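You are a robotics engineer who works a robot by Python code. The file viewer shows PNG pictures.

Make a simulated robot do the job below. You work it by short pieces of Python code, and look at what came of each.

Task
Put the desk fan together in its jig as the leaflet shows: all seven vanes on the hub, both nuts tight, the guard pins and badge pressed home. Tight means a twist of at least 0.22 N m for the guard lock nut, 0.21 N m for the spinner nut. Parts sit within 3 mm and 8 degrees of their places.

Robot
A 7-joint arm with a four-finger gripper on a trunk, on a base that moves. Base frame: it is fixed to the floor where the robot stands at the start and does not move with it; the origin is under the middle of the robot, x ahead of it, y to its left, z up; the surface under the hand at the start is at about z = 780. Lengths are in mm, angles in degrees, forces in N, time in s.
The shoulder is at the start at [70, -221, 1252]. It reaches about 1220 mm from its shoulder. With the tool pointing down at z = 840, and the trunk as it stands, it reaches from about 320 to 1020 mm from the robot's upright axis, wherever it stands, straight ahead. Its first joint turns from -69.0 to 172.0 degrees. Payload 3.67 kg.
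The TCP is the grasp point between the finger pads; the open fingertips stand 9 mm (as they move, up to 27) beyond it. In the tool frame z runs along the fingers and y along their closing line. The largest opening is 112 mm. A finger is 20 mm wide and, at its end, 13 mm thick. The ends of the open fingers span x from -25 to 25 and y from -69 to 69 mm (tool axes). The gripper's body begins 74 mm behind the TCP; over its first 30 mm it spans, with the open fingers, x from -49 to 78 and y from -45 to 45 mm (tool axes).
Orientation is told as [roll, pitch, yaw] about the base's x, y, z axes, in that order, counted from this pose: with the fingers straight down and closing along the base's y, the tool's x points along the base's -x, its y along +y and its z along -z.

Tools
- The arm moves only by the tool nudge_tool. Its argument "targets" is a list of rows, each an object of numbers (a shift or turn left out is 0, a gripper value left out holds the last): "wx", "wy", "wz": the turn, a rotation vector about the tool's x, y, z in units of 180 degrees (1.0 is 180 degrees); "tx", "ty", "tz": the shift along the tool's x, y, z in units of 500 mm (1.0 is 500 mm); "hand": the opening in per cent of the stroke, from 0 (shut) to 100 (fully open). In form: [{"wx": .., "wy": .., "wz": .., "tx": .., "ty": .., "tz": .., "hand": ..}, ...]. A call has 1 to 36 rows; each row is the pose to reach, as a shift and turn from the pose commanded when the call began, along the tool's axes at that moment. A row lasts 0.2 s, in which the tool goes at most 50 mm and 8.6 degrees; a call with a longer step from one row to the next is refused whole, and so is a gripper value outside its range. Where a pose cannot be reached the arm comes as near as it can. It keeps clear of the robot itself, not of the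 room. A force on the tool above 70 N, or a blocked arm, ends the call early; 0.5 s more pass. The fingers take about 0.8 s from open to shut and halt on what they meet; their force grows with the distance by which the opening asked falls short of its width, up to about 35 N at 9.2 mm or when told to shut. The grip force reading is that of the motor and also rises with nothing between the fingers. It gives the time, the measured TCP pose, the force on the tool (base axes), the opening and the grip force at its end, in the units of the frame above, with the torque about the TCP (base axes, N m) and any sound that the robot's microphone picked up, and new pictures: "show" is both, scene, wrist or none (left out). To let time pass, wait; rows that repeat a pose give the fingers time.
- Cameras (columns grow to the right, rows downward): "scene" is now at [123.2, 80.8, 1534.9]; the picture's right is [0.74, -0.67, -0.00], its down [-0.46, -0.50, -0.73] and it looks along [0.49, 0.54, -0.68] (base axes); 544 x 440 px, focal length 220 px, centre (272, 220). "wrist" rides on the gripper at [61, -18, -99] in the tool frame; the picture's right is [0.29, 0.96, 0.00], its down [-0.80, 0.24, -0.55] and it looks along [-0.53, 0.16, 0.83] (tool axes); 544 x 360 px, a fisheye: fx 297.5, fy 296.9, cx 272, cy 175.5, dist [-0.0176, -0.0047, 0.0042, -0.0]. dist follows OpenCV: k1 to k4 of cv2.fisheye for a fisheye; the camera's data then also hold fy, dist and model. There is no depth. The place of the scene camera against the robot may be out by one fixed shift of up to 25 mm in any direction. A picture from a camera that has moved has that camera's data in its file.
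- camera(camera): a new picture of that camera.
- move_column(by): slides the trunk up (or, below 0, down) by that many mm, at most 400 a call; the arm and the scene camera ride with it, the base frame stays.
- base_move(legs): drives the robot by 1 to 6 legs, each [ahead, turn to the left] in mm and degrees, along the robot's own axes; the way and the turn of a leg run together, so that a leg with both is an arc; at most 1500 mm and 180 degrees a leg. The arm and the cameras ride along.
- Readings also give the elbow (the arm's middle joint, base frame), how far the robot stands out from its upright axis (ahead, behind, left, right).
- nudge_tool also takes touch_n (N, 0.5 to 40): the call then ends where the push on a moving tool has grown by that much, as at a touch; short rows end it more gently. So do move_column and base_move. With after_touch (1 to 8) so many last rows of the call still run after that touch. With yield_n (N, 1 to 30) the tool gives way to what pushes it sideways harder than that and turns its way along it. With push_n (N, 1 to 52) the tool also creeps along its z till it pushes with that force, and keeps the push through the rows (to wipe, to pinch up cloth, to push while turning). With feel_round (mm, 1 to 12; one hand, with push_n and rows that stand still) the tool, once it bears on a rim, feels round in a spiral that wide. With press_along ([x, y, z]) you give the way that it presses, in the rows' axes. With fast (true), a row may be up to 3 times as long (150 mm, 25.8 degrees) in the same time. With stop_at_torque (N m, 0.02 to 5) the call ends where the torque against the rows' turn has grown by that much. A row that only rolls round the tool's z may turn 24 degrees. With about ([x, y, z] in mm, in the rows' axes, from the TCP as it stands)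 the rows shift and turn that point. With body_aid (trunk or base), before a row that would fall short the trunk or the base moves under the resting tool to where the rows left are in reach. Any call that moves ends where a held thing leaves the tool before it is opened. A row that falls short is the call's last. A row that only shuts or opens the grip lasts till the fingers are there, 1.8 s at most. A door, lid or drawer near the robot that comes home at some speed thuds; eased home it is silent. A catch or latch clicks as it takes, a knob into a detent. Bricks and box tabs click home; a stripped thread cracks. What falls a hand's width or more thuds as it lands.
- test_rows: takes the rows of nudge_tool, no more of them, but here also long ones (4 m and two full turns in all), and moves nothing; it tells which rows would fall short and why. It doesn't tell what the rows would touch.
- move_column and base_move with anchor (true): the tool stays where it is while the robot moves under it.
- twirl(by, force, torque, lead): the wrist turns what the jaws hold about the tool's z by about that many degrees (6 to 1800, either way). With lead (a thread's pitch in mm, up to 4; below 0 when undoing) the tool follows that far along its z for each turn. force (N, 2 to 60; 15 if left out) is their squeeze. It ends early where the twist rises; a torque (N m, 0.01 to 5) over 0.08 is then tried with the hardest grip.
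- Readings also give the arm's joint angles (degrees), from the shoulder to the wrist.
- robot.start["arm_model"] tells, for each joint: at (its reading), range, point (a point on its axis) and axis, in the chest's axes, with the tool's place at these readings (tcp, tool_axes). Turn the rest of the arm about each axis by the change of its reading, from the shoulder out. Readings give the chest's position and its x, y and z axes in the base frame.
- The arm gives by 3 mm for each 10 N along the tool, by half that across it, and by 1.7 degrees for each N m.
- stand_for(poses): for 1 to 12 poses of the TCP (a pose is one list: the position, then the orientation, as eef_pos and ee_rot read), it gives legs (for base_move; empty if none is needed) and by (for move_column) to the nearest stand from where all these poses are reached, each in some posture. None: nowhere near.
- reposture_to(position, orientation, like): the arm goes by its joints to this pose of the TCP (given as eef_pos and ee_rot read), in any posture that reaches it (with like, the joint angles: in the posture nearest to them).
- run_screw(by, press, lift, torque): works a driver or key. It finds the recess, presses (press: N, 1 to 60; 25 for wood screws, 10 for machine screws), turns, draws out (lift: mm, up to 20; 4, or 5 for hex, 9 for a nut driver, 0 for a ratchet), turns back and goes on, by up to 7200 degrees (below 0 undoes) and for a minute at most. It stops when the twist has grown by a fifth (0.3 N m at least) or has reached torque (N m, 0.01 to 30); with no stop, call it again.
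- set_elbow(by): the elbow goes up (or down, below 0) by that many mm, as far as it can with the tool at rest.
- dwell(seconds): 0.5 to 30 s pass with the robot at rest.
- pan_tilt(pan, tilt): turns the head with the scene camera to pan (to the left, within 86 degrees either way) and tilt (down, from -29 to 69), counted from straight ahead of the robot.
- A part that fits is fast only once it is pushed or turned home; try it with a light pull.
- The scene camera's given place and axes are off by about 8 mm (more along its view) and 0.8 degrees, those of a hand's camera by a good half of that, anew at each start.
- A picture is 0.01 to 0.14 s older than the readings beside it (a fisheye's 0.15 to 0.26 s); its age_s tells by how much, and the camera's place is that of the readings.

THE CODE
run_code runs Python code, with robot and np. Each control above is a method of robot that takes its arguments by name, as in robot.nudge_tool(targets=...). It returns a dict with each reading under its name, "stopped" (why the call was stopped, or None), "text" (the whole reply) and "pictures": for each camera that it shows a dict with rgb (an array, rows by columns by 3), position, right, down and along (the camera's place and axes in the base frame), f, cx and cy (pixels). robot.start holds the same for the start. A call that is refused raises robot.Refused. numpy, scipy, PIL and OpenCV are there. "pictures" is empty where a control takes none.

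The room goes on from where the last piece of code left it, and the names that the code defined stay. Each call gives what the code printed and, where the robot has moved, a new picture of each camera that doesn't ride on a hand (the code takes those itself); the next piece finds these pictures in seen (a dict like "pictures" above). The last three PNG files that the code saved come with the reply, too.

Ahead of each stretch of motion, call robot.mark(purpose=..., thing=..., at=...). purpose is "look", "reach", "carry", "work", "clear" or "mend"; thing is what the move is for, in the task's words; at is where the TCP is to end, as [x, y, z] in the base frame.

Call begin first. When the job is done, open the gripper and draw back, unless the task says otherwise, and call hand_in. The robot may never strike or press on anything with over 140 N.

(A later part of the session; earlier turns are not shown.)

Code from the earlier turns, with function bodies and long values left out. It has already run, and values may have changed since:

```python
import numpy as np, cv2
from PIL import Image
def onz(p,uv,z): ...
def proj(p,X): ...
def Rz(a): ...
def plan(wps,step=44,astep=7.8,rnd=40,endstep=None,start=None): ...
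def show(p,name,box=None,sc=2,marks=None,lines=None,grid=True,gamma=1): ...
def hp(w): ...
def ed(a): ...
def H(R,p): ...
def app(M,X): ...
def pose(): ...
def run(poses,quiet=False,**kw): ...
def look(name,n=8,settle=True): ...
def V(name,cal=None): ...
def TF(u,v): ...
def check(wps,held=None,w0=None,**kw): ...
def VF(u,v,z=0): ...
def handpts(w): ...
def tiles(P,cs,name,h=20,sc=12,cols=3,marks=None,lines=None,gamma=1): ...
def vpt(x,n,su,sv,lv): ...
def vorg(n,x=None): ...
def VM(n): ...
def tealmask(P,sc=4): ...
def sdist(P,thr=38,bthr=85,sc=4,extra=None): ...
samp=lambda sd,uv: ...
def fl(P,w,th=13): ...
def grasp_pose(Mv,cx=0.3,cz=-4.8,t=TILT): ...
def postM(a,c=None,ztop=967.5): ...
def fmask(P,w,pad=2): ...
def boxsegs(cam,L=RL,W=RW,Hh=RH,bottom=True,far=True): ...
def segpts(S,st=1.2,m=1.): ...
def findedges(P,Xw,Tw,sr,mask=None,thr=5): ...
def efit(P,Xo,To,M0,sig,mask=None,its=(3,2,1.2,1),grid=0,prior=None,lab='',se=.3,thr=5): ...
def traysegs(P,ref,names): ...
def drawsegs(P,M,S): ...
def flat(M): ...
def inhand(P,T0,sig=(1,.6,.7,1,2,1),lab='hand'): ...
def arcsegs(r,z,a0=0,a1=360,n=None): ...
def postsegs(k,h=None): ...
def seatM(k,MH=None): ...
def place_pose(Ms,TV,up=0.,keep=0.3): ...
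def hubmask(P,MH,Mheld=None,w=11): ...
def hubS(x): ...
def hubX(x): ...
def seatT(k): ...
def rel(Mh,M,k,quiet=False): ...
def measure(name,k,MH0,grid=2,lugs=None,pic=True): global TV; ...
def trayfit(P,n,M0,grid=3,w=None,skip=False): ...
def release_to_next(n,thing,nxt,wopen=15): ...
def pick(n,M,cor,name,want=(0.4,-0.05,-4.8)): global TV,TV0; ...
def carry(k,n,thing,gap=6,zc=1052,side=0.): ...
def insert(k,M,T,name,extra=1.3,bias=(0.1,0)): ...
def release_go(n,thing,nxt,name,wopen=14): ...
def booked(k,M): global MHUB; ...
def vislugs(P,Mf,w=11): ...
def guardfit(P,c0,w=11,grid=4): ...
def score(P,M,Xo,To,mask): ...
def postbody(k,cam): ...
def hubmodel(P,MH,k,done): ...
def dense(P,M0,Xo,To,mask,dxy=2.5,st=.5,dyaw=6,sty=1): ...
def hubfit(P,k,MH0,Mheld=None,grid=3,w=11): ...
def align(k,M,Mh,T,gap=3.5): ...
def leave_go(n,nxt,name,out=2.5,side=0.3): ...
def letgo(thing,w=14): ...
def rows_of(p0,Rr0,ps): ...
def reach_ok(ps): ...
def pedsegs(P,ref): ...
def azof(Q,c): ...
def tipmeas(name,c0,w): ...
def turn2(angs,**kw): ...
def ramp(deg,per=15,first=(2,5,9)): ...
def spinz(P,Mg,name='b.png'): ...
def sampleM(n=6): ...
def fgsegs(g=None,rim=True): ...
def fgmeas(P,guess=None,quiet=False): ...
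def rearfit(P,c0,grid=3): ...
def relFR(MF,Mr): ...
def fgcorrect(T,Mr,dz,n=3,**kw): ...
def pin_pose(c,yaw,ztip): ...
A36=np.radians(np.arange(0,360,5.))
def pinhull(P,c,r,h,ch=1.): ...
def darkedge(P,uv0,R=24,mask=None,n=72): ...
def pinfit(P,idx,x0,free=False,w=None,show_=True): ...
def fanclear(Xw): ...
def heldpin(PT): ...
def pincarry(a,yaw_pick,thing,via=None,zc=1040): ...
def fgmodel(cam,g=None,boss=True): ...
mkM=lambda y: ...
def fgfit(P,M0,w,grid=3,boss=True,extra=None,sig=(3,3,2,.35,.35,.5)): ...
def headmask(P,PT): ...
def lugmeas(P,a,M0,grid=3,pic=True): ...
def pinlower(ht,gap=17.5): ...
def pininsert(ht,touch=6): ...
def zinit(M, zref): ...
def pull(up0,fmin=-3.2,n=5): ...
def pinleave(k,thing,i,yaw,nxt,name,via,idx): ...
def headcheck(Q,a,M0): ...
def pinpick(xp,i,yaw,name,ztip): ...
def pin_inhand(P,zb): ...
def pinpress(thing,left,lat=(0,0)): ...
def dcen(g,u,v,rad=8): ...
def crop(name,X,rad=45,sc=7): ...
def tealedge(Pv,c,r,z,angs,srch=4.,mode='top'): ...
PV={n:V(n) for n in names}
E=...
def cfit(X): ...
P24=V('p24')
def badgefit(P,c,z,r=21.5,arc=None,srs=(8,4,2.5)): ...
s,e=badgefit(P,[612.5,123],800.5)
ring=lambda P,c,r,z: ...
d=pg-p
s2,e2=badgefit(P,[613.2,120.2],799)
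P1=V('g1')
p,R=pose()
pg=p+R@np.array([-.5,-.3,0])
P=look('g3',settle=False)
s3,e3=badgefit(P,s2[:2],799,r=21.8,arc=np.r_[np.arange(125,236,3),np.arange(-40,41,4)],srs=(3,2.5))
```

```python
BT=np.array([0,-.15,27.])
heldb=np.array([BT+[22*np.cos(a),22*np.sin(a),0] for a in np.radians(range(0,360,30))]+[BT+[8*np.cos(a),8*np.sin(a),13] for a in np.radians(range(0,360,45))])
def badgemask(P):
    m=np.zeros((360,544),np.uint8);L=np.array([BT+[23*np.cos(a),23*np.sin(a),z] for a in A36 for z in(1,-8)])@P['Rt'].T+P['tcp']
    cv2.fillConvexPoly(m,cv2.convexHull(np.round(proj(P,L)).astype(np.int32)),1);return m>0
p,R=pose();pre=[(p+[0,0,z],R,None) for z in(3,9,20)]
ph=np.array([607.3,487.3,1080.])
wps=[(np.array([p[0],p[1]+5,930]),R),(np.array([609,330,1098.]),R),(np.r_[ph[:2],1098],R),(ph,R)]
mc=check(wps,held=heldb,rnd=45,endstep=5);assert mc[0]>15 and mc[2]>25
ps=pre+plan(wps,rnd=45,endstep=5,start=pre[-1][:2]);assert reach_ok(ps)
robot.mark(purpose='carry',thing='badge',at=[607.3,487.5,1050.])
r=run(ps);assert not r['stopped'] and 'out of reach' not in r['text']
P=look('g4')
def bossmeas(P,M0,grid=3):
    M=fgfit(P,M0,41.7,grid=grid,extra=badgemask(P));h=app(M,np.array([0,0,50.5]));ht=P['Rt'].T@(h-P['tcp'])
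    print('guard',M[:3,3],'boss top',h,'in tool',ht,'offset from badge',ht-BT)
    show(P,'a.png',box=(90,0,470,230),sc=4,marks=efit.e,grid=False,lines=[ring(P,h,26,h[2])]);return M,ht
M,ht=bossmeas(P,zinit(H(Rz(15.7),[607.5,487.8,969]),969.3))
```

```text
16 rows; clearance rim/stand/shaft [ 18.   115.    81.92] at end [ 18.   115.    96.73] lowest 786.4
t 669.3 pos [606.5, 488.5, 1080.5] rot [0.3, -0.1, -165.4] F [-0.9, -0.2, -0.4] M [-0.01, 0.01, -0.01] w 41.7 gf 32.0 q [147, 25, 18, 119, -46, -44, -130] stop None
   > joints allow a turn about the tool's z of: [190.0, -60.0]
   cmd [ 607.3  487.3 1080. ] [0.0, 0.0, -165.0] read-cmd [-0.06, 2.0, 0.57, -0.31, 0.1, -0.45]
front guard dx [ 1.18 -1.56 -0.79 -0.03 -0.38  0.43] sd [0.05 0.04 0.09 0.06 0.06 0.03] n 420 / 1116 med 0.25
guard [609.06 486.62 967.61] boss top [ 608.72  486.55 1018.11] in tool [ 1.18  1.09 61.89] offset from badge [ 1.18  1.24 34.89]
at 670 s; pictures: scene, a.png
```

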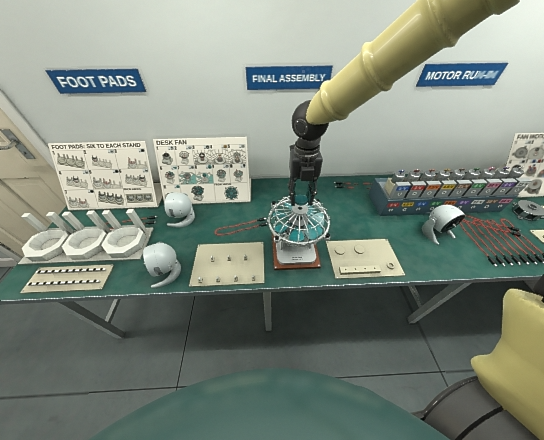

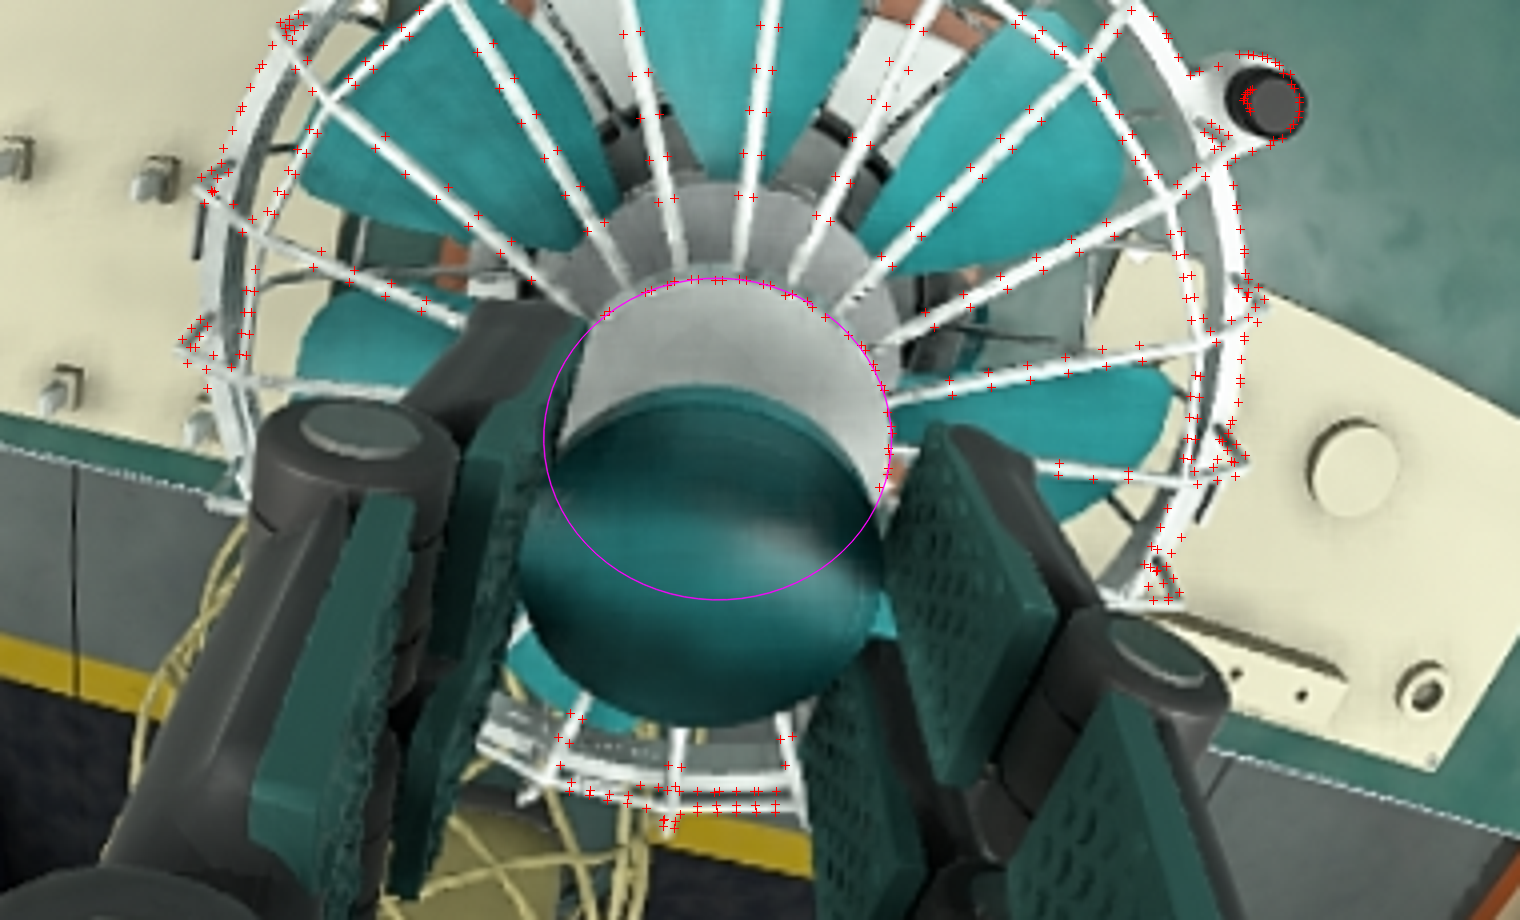

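```python
p,R=pose();o=ht-BT;d=R@np.array([o[0],o[1],0]);dz=o[2]-17
r=run([(p+d*f+[0,0,-dz*g_],R) for f,g_ in((.7,.25),(1,.6),(1,.88),(1,1))])
P=look('g5');M,ht=bossmeas(P,zinit(M,968.3),grid=2)
def bring(P,z,r=21.9): return proj(P,(np.c_[r*np.cos(A36),r*np.sin(A36),0*A36]+[0,-.13,z])@P['Rt'].T+P['tcp'])
ims=[]
for n in('g3','g5'):
    Pv=V(n);show(Pv,'t.png',box=(210,85,320,190),sc=7,lines=[bring(Pv,21)[::1],bring(Pv,27)],gamma=.6);ims.append(np.array(Image.open('t.png')))
Image.fromarray(np.hstack(ims)).save('b.png')
```

```text
t 670.9 pos [609.7, 488.1, 1062.2] rot [0.3, -0.1, -165.5] F [0.2, 0.7, -0.3] M [-0.01, 0.0, 0.03] w 41.7 gf 31.9 q [146, 24, 17, 118, -47, -42, -130] stop None
   > joints allow a turn about the tool's z of: [200.0, -60.0]
   cmd [ 608.76  486.4  1062.11] [0.0, 0.0, -165.0] read-cmd [0.95, 2.28, 0.25, -0.31, 0.09, -0.47]
front guard dx [-0.96  0.39  0.43  0.04 -0.39  0.04] sd [0.05 0.03 0.08 0.05 0.06 0.03] n 394 / 1114 med 0.21
guard [608.03 486.72 968.44] boss top [ 607.71  486.59 1018.93] in tool [-0.97 -0.46 43.17] offset from badge [-0.97 -0.31 16.17]
at 671 s; pictures: scene, a.png, t.png, b.png
```

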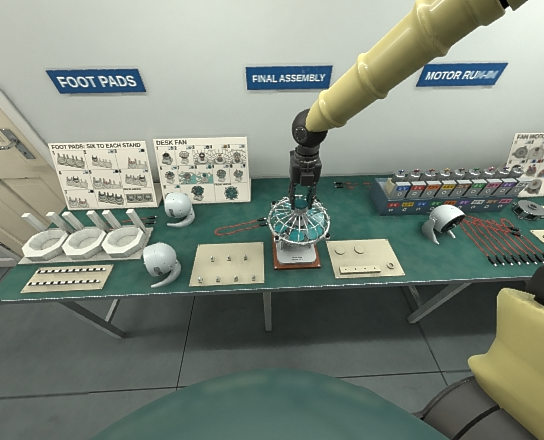

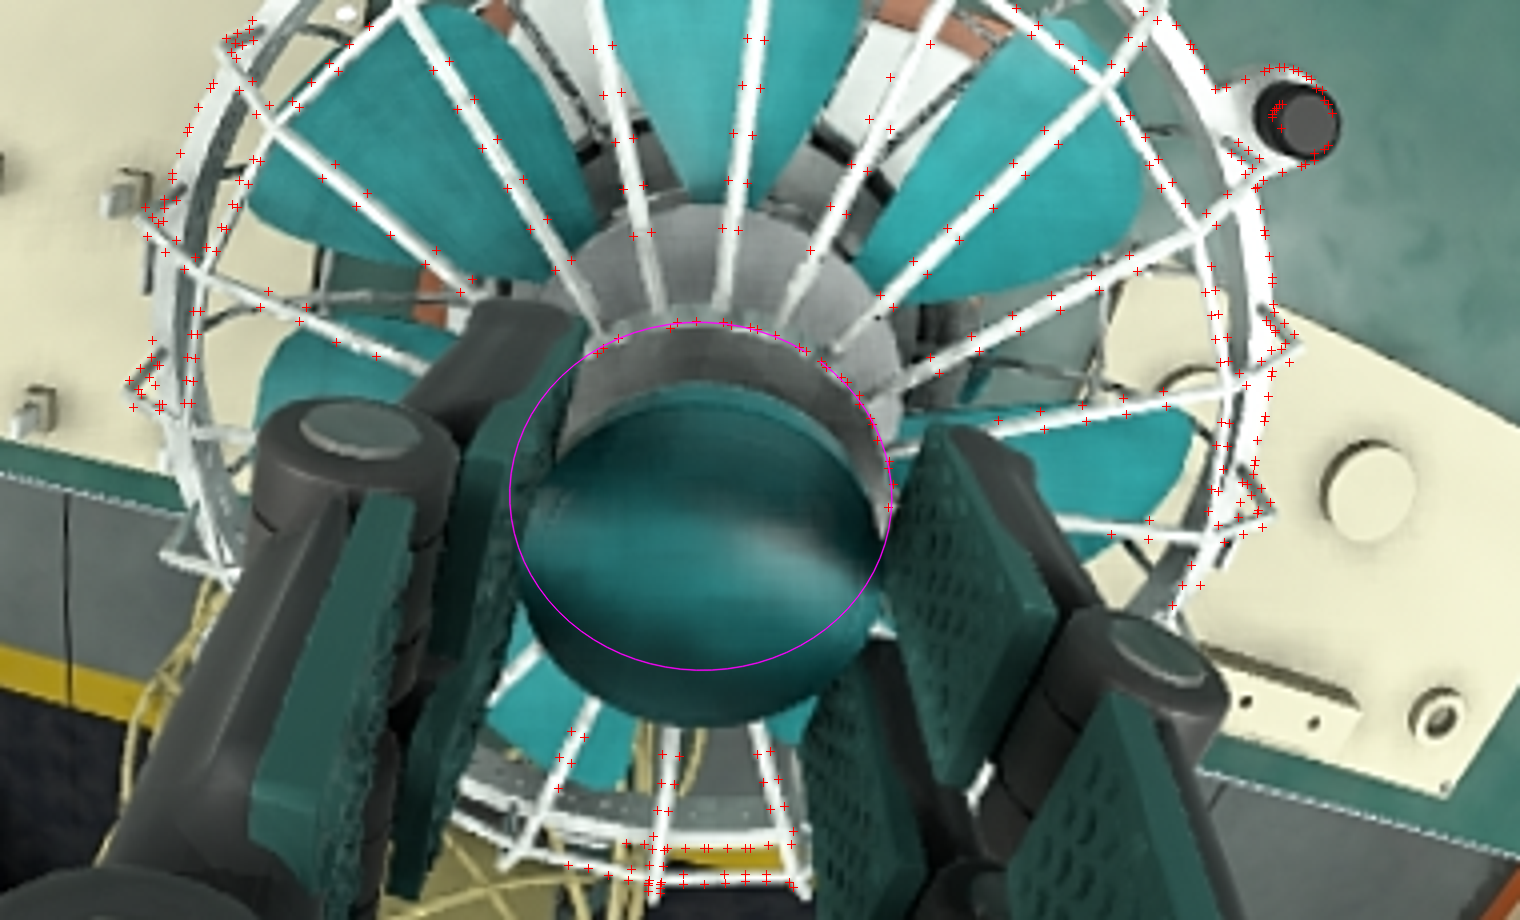

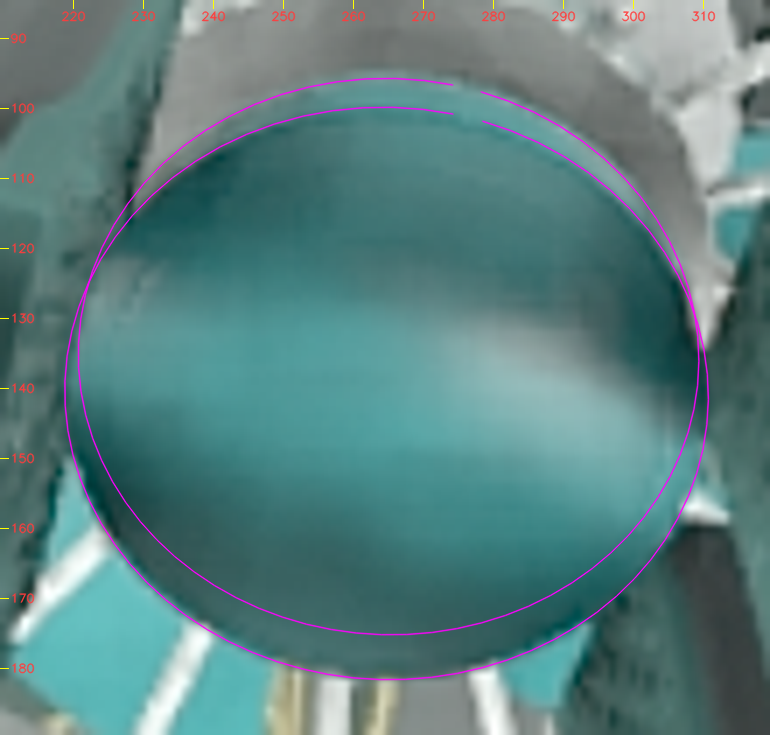

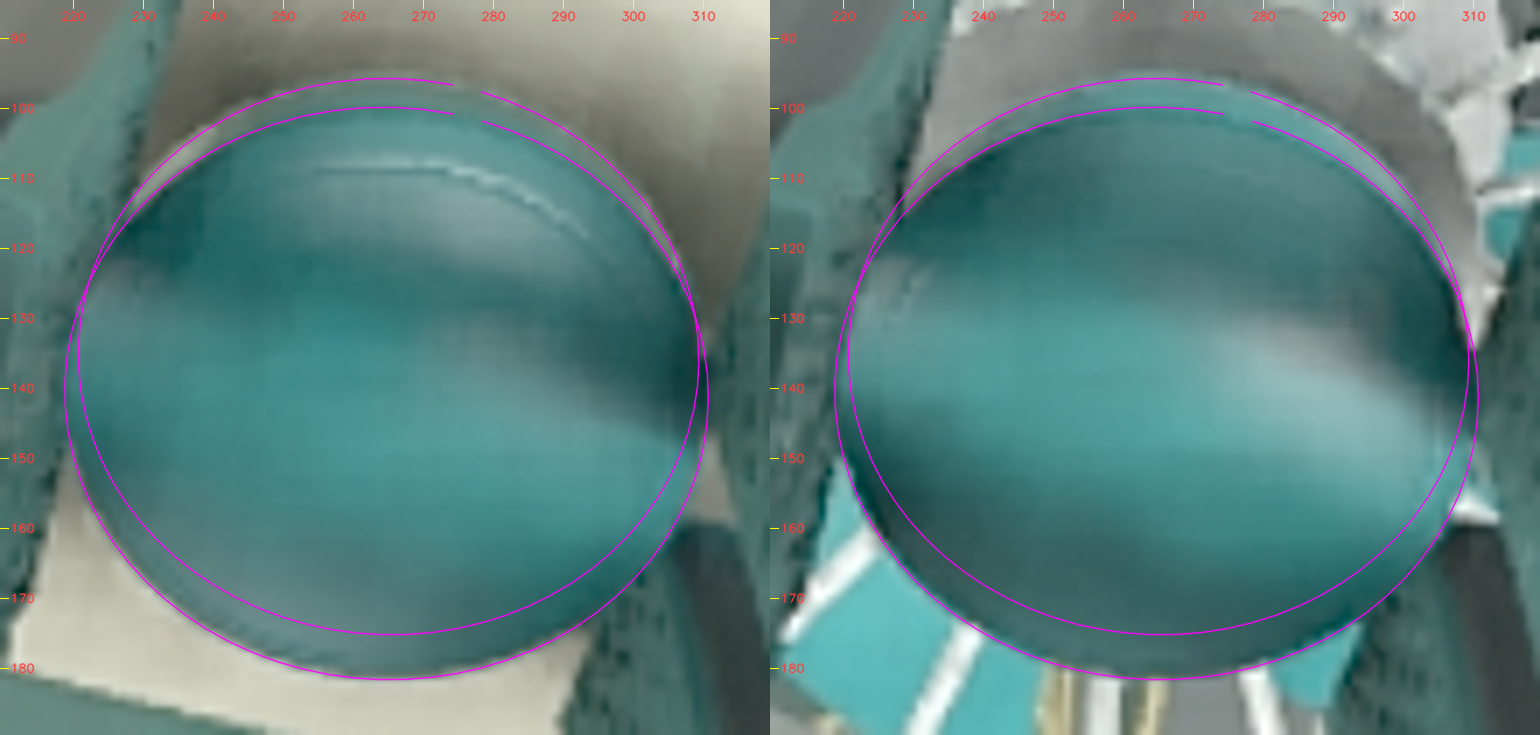

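```python
p,R=pose();o=ht-BT;d=R@np.array([o[0],o[1],0])*.8
r=run([(p+d+[0,0,-z],R) for z in np.r_[1.5,np.arange(3.5,14.6,1.8)]],touch_n=5)
P=look('g6',settle=False);M,ht=bossmeas(P,zinit(M,968.7),grid=2)
```

```text
t 673.3 pos [608.9, 487.5, 1050.3] rot [0.3, 0.0, -165.4] F [0.7, 0.2, 0.4] M [0.05, -0.01, 0.0] w 41.7 gf 32.2 q [145, 24, 16, 119, -48, -40, -129] stop None
   > joints allow a turn about the tool's z of: [200.0, -60.0]
   cmd [ 607.95  486.44 1047.81] [0.0, 0.0, -165.0] read-cmd [0.58, 1.49, 2.1, -0.24, 0.02, -0.48]
front guard dx [ 0.4   0.1  -0.02  0.01 -0.46 -0.07] sd [0.04 0.03 0.08 0.05 0.06 0.02] n 385 / 1114 med 0.25
guard [608.38 486.93 966.19] boss top [ 608.    486.82 1016.69] in tool [ 0.15 -0.35 31.12] offset from badge [ 0.15 -0.2   4.12]
at 673 s; pictures: scene, a.png
```

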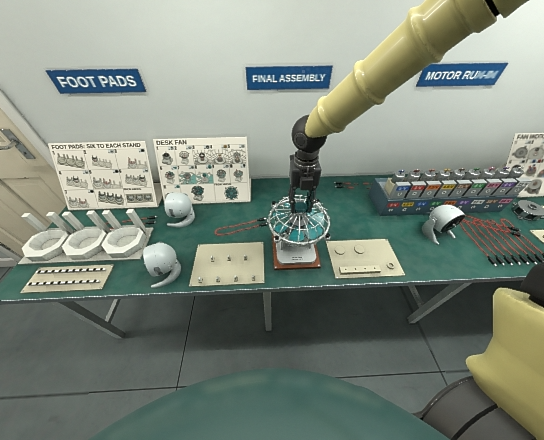

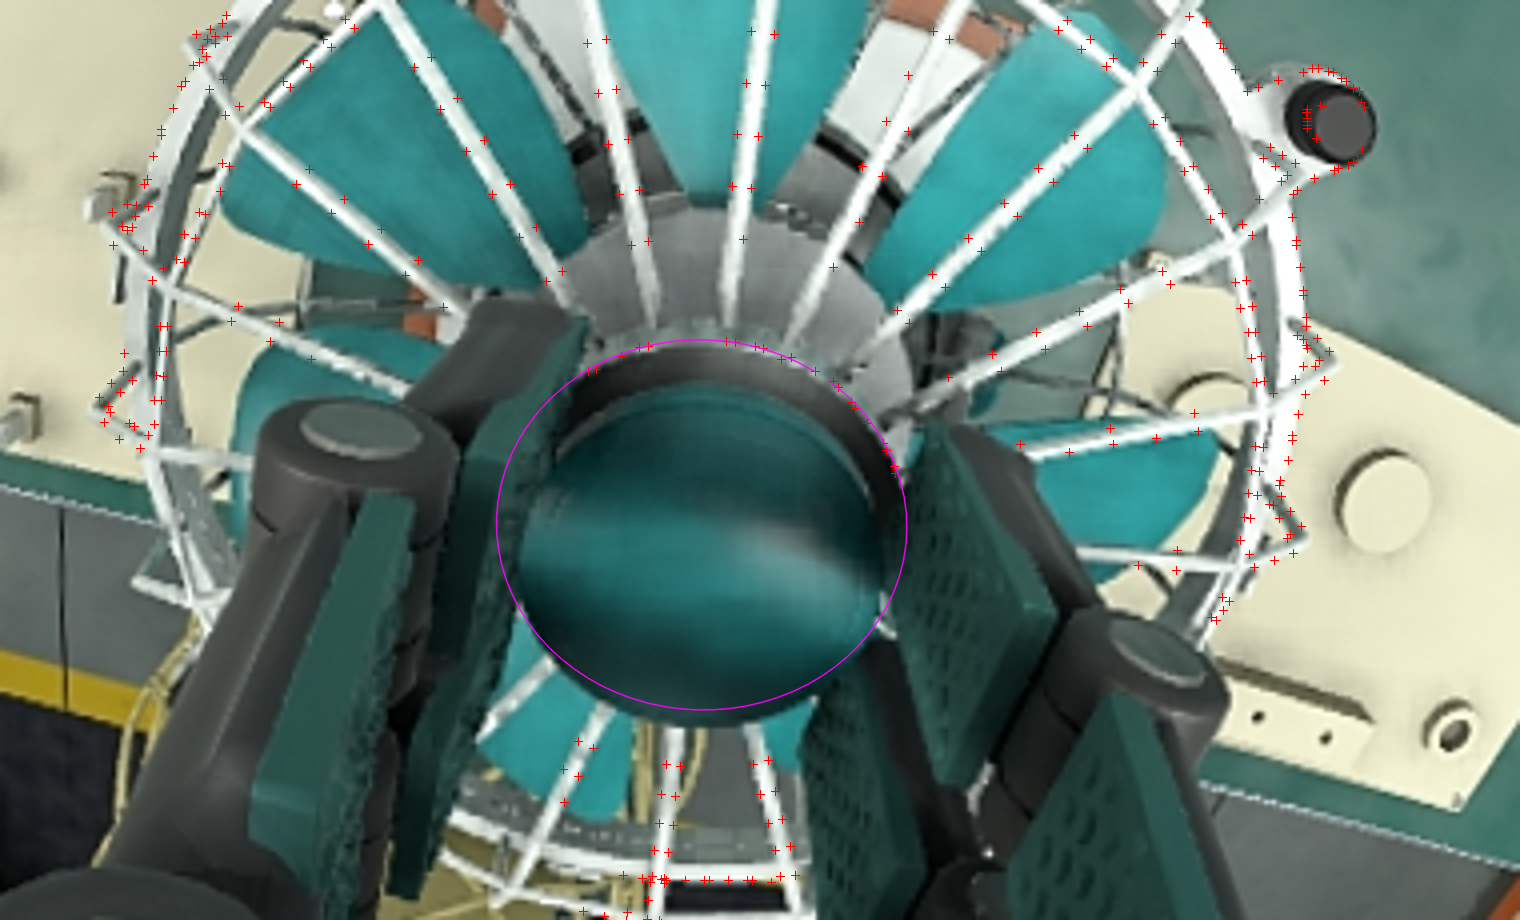

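```python
r=pinpress('badge',4.6,lat=(.15,.1))
P=look('g7',settle=False);M7,ht=bossmeas(P,zinit(M,968.5),grid=2)
show(P,'b.png',box=(210,75,320,190),sc=7,lines=[bring(P,21),bring(P,27)],gamma=.6)
```

```text
t 674.8 pos [608.4, 487.9, 1047.3] rot [0.0, -0.2, -165.5] F [0.9, -0.7, 13.2] M [0.12, 0.19, -0.05] w 41.7 gf 31.8 q [144, 24, 16, 119, -48, -40, -129] stop None
   > mean force: [0.58, -0.51, 13.42]
   > joints allow a turn about the tool's z of: [200.0, -60.0]
   > heard: snap
   cmd [ 608.1   486.54 1040.61] [0.0, 0.0, -165.0] read-cmd [0.07, 2.03, 6.75, -0.0, 0.22, -0.51]
front guard dx [ 0.01 -0.49  0.06 -0.33 -0.54  0.01] sd [0.04 0.03 0.08 0.05 0.06 0.02] n 401 / 1111 med 0.24
guard [608.53 486.46 961.87] boss top [ 607.99  486.61 1012.37] in tool [-0.09 -0.09 28.24] offset from badge [-0.09  0.06  1.24]
at 675 s; pictures: scene, a.png, b.png
```

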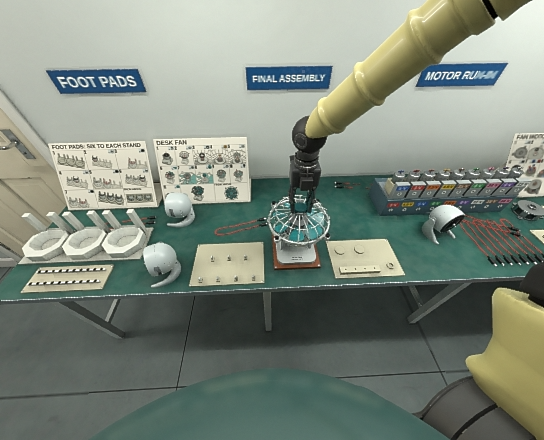

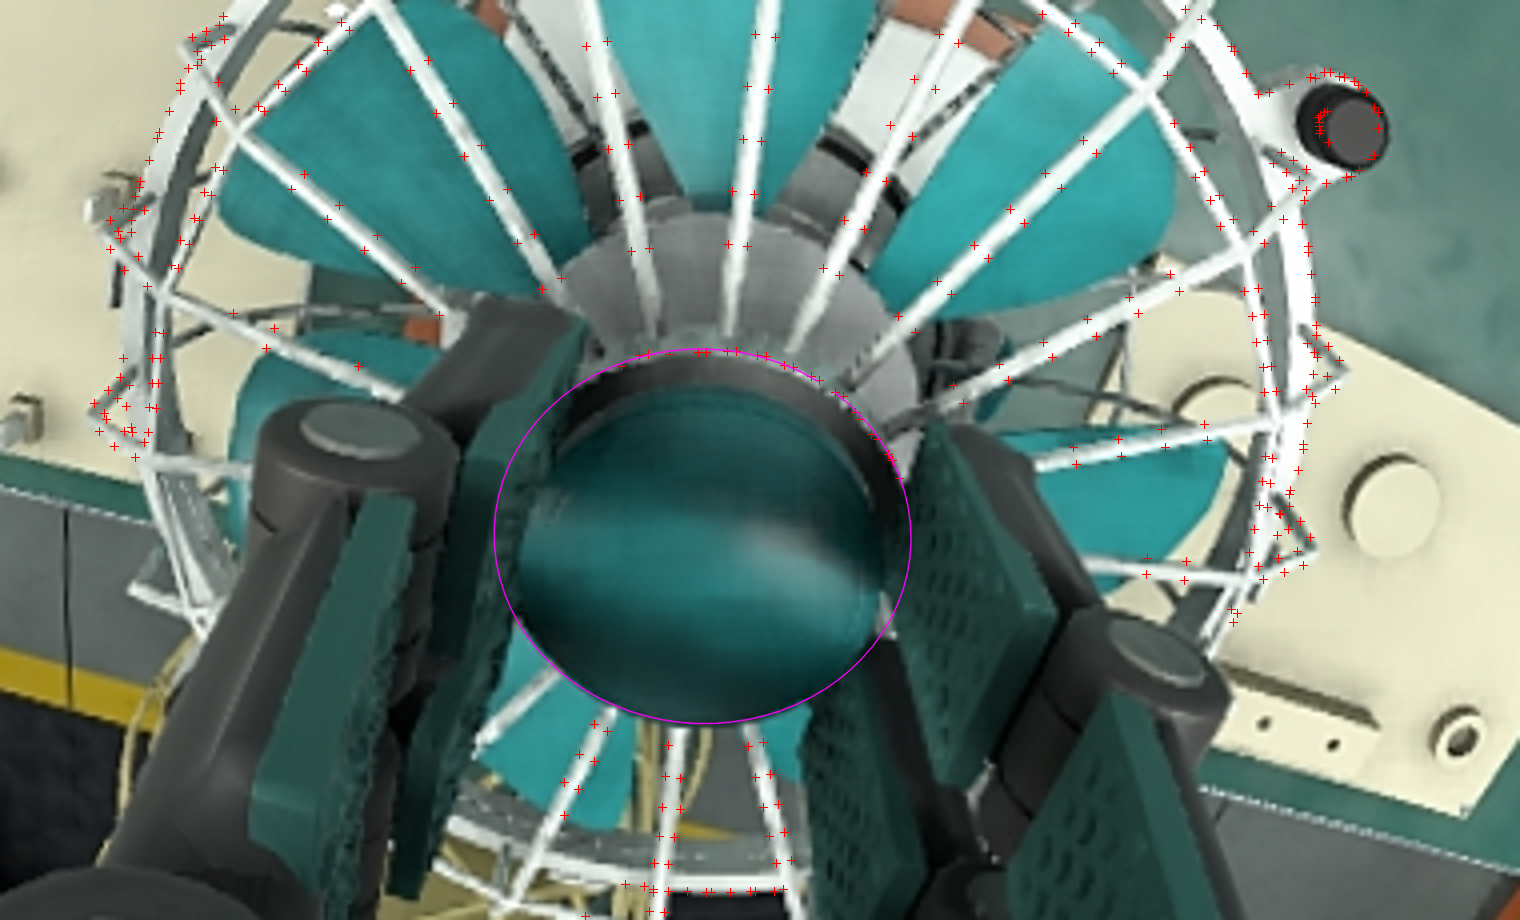

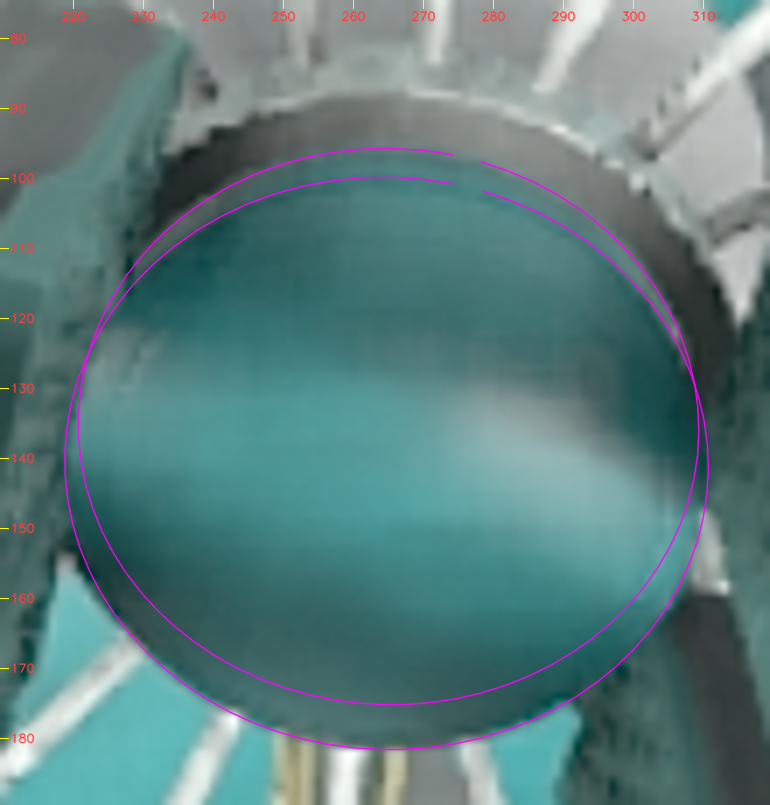

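```python
r=pull(13.4*.3+1.5,fmin=-3.0)
P=look('g8',settle=False);M8,ht=bossmeas(P,zinit(M,968.5),grid=2)
```

```text
z 1047.3 cmd 1046.1 F [-0.1, -0.2, 2.5] mean [0.48, -0.8, 2.85] []
z 1047.4 cmd 1047.1 F [-0.9, -0.9, 0.0] mean [-0.29, 0.26, 0.72] []
z 1048.2 cmd 1048.1 F [1.7, -2.0, -2.1] mean [0.91, -0.93, -1.65] []
z 1048.3 cmd 1049.1 F [-0.3, -2.4, -5.2] mean [-0.55, -2.36, -5.17] []
front guard dx [ 0.03 -0.49  1.11 -0.33 -0.58 -0.01] sd [0.04 0.03 0.07 0.05 0.06 0.02] n 398 / 1111 med 0.24
guard [608.55 486.47 970.43] boss top [ 607.97  486.61 1020.93] in tool [-0.1 -0.1 28.2] offset from badge [-0.1   0.05  1.2 ]
at 678 s; pictures: scene, a.png
```

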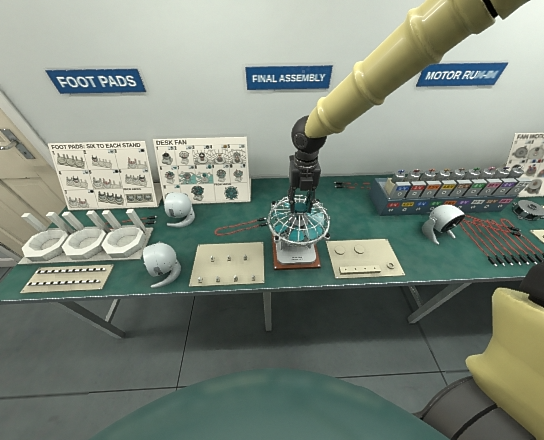

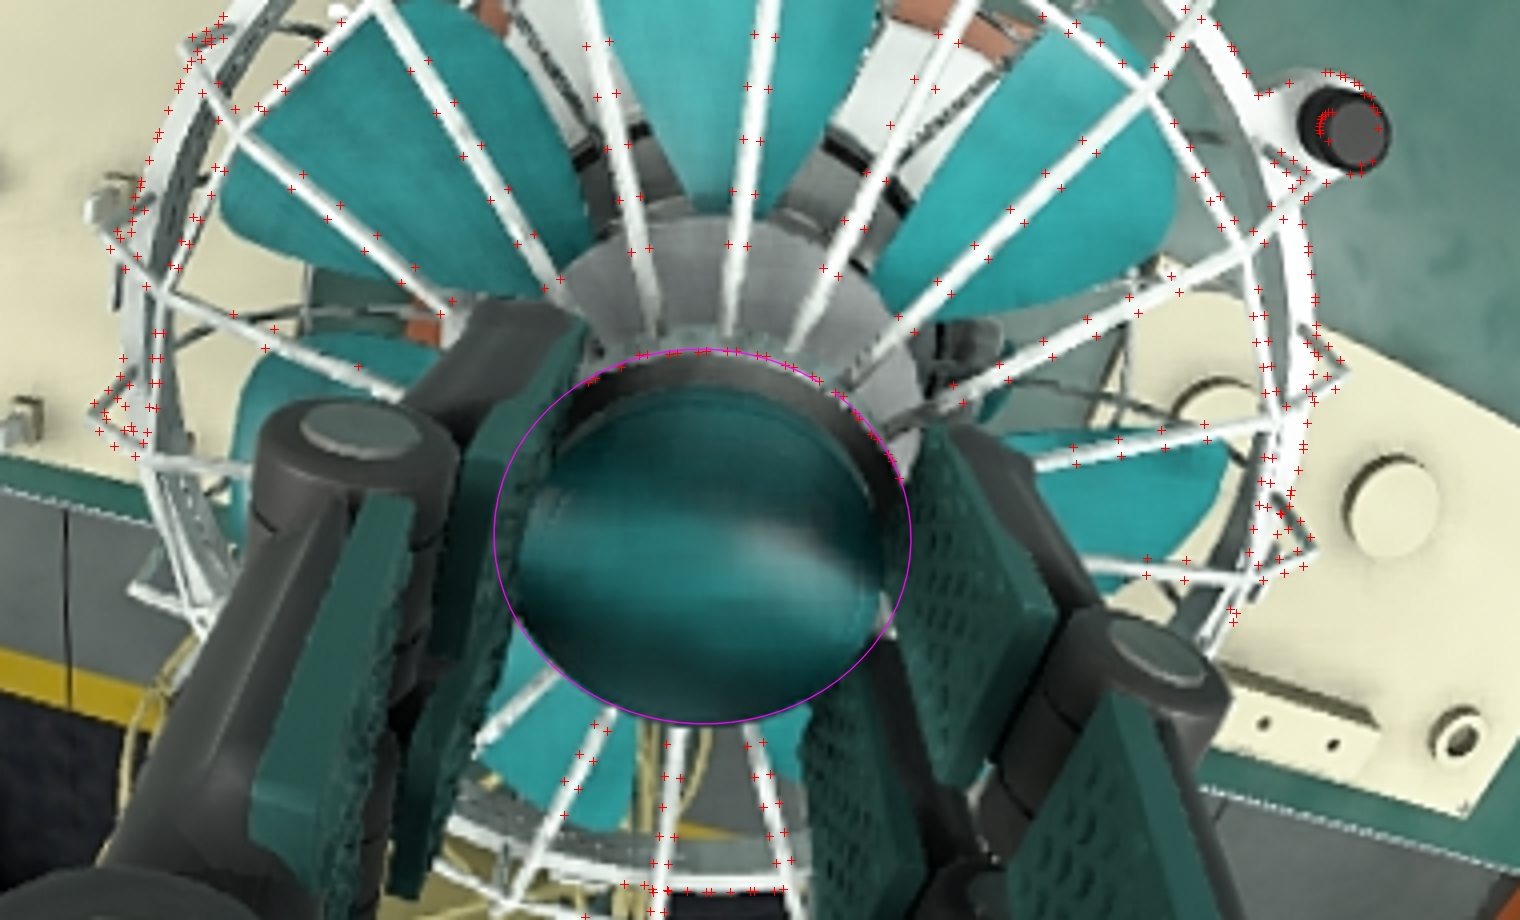

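```python
p,R=pose();pe=p+np.r_[25*ed(15)[:2],150]
robot.mark(purpose='clear',thing='badge',at=[float(v) for v in pe])
p0=p+[0,0,-2.3]
ps=[(p0,R,None),(p0,R,hp(50))]
r=run(ps);assert r['gripper_width']>46
ps=plan([(p0+[0,0,40],R,hp(80)),(pe,R,100)],rnd=20,endstep=8);assert reach_ok(ps)
r=run(ps)
P=look('final');show(P,'a.png',box=(110,0,450,200),sc=4,gamma=.9,grid=False)
S=robot.camera(camera='scene')['pictures']['scene'];show(S,'b.png',box=(180,170,420,300),sc=6,grid=False)
```

```text
t 678.7 pos [608.7, 488.1, 1047.1] rot [0.5, -0.2, -165.4] F [-0.5, 0.5, -0.2] M [-0.02, 0.02, 0.0] w 50.4 gf 0.0 q [144, 24, 16, 119, -48, -40, -129] stop None
   > joints allow a turn about the tool's z of: [200.0, -60.0]
   cmd [ 608.1   486.54 1046.83] [0.0, 0.0, -165.0] read-cmd [0.19, 2.37, 0.36, -0.53, 0.13, -0.43]
t 680.5 pos [631.2, 493.4, 1198.9] rot [0.5, -0.2, -165.4] F [0.4, -0.1, 0.8] M [-0.02, -0.01, 0.0] w 111.7 gf 0.1 q [154, 27, 21, 112, -40, -58, -136] stop None
   > joints allow a turn about the tool's z of: [190.0, -50.0]
   cmd [ 632.25  493.01 1199.13] [0.0, 0.0, -165.0] read-cmd [-0.77, 1.29, 0.38, -0.47, 0.08, -0.43]
at 681 s; pictures: scene, a.png, b.png
```

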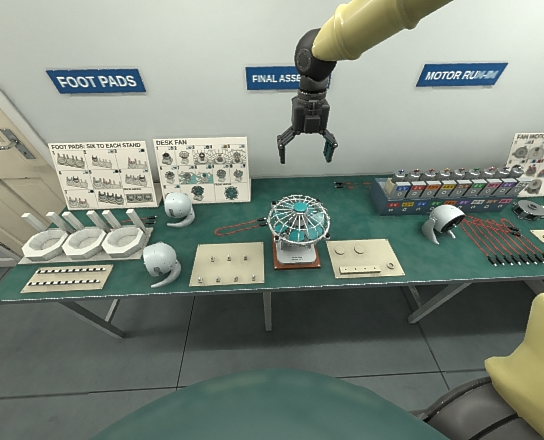

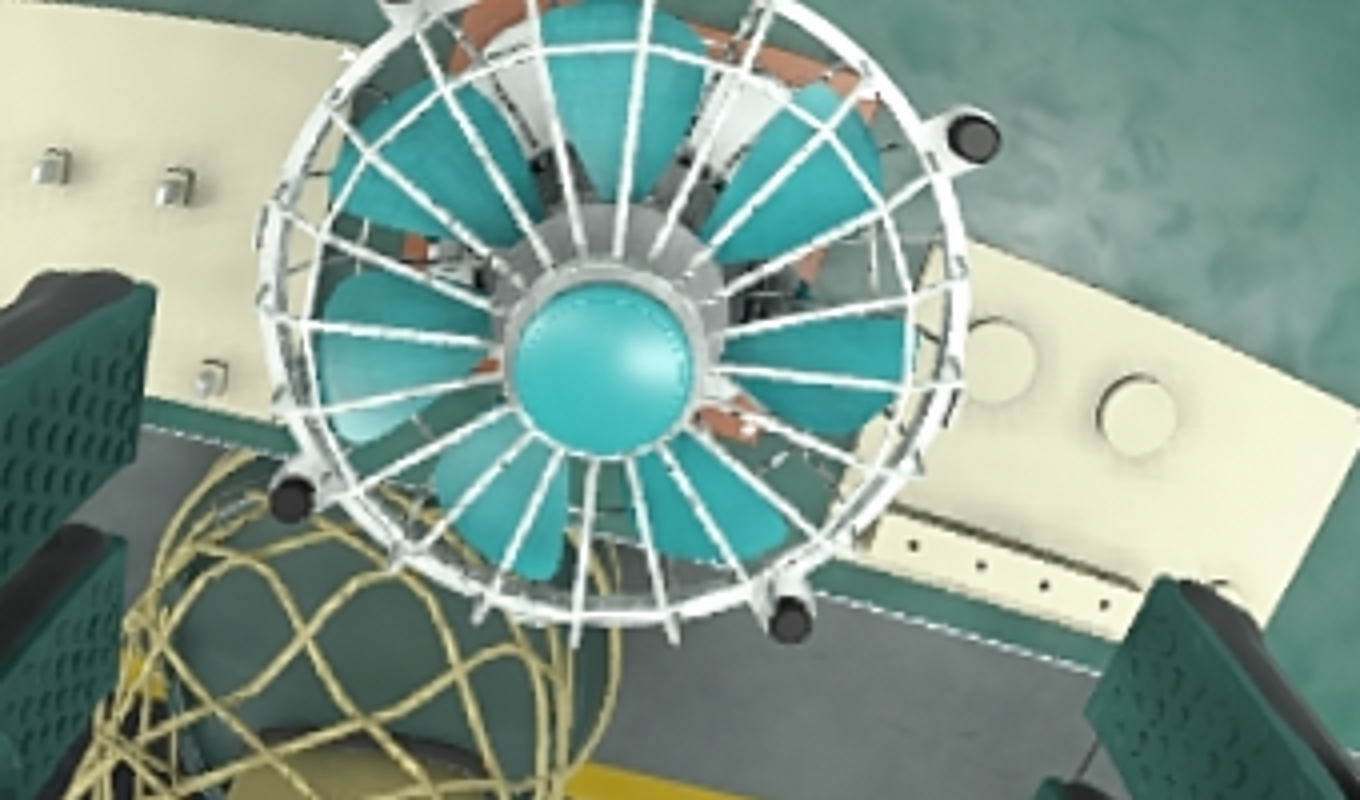

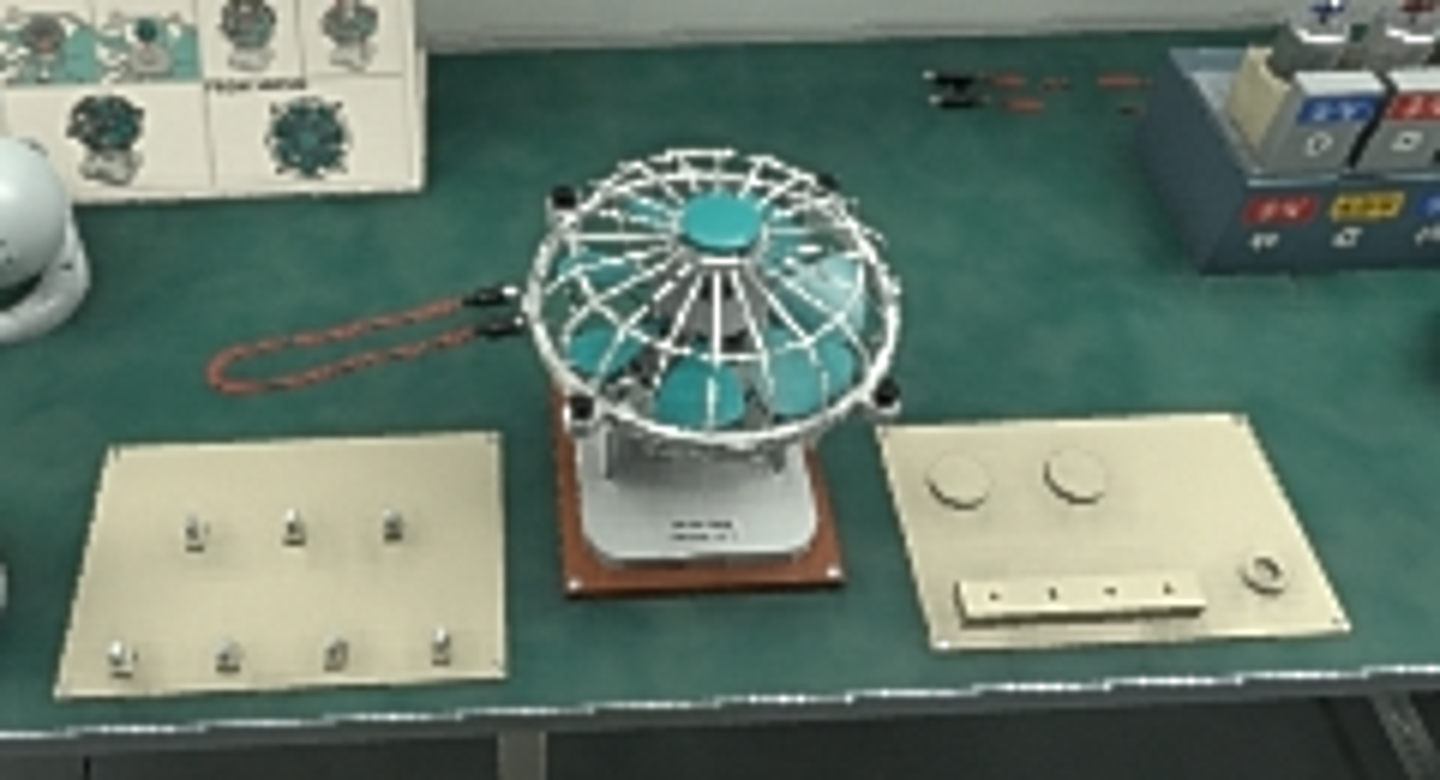

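```python
Mf=fgfit(P,H(Rz(15.7),[607.8,487.3,969]),111.7,grid=3,boss=False);print(Mf[:3,3],'tilt deg',np.degrees(np.arccos(Mf[2,2])).round(2),'yaw',np.degrees(np.arctan2(Mf[1,0],Mf[0,0])).round(1))
S0=robot.start['pictures']['scene'];print(S0['position'],S0['along'],S['position'],S['along'])
def top(Q,z=780,n=1.0):
    uu,vv=np.meshgrid(np.arange(-200,420,n)[::-1],np.arange(-600,1200,n)[::-1],indexing='ij')
    O=np.array(TF(0,0)).ravel()[:2];X=np.c_[(O+uu.reshape(-1,1)*ed(15)[:2]+vv.reshape(-1,1)*ed(105)[:2]),np.full(uu.size,z)]
    d=X-np.array(Q['position']);zc=d@np.array(Q['along']);u=Q['cx']+Q['f']*(d@np.array(Q['right']))/zc;v=Q['cy']+Q['f']*(d@np.array(Q['down']))/zc
    return cv2.remap(np.ascontiguousarray(Q['rgb']),u.reshape(uu.shape).astype(np.float32),v.reshape(uu.shape).astype(np.float32),cv2.INTER_CUBIC)
Image.fromarray(np.vstack([top(S0,n=1.2),top(S,n=1.2)])).save('a.png')
```

```text
front guard dx [ 2.35  1.    1.25  0.23 -0.37  0.31] sd [0.06 0.04 0.15 0.07 0.07 0.03] n 873 / 1112 med 0.24
[609.79 488.9  970.25] tilt deg 0.44 yaw 16.0
[ 123.2   80.8 1534.9] [ 0.49  0.54 -0.68] [  74.8  472.5 1523.9] [ 0.65  0.15 -0.74]
at 681 s; pictures: a.png
```

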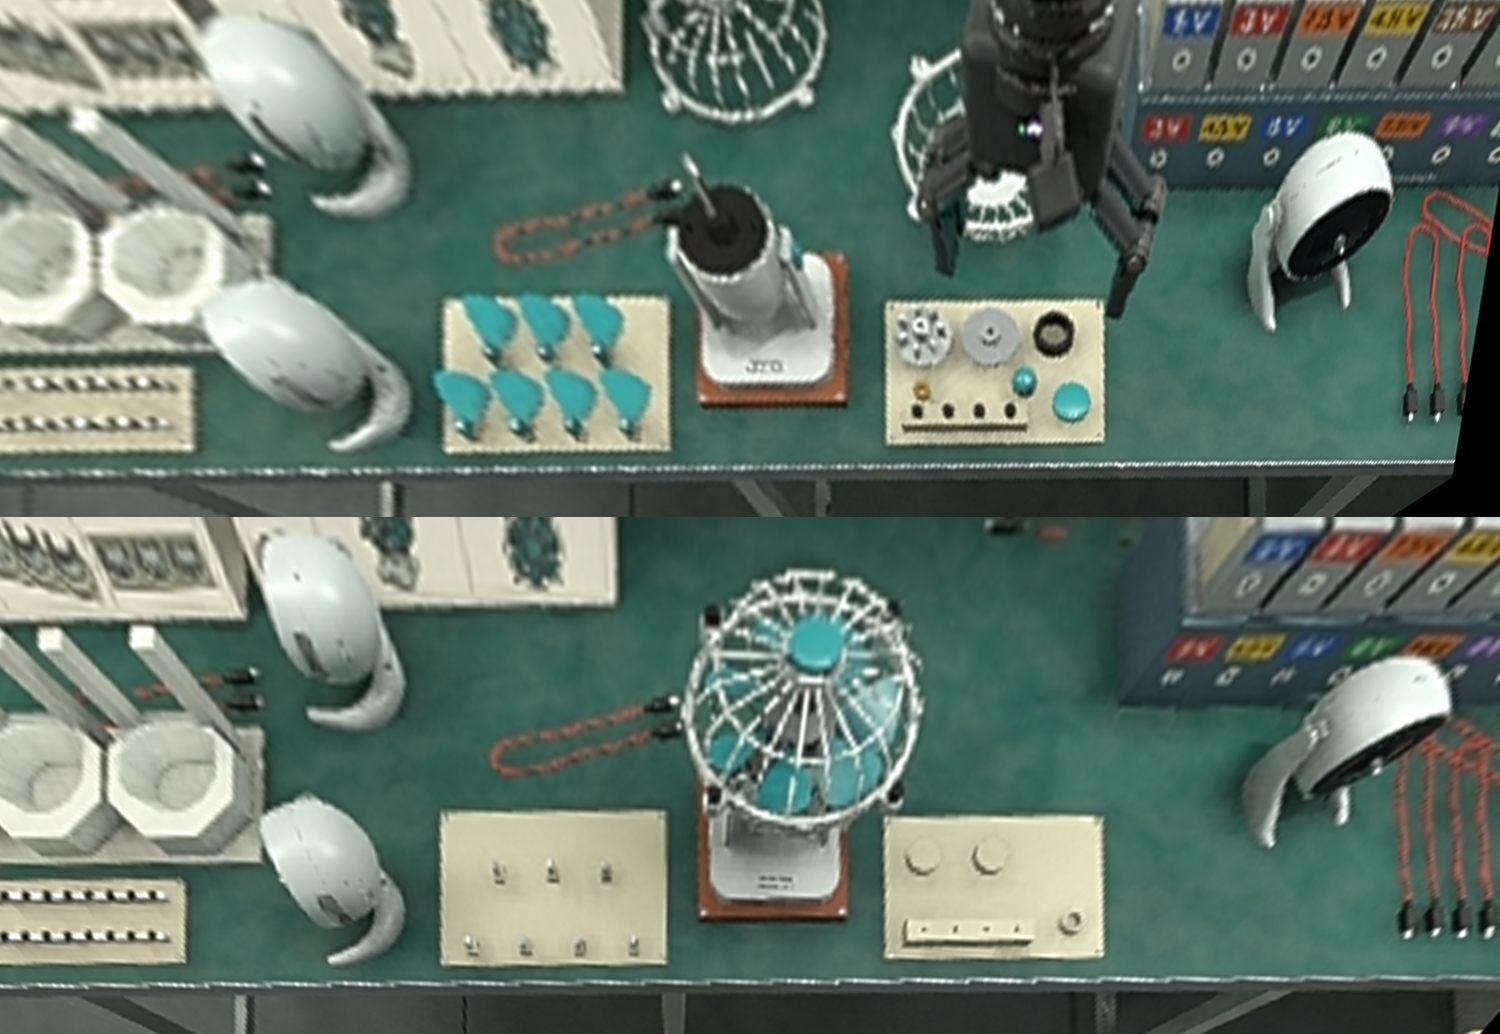

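Request:
hand_in()

```text
Handed in.
```

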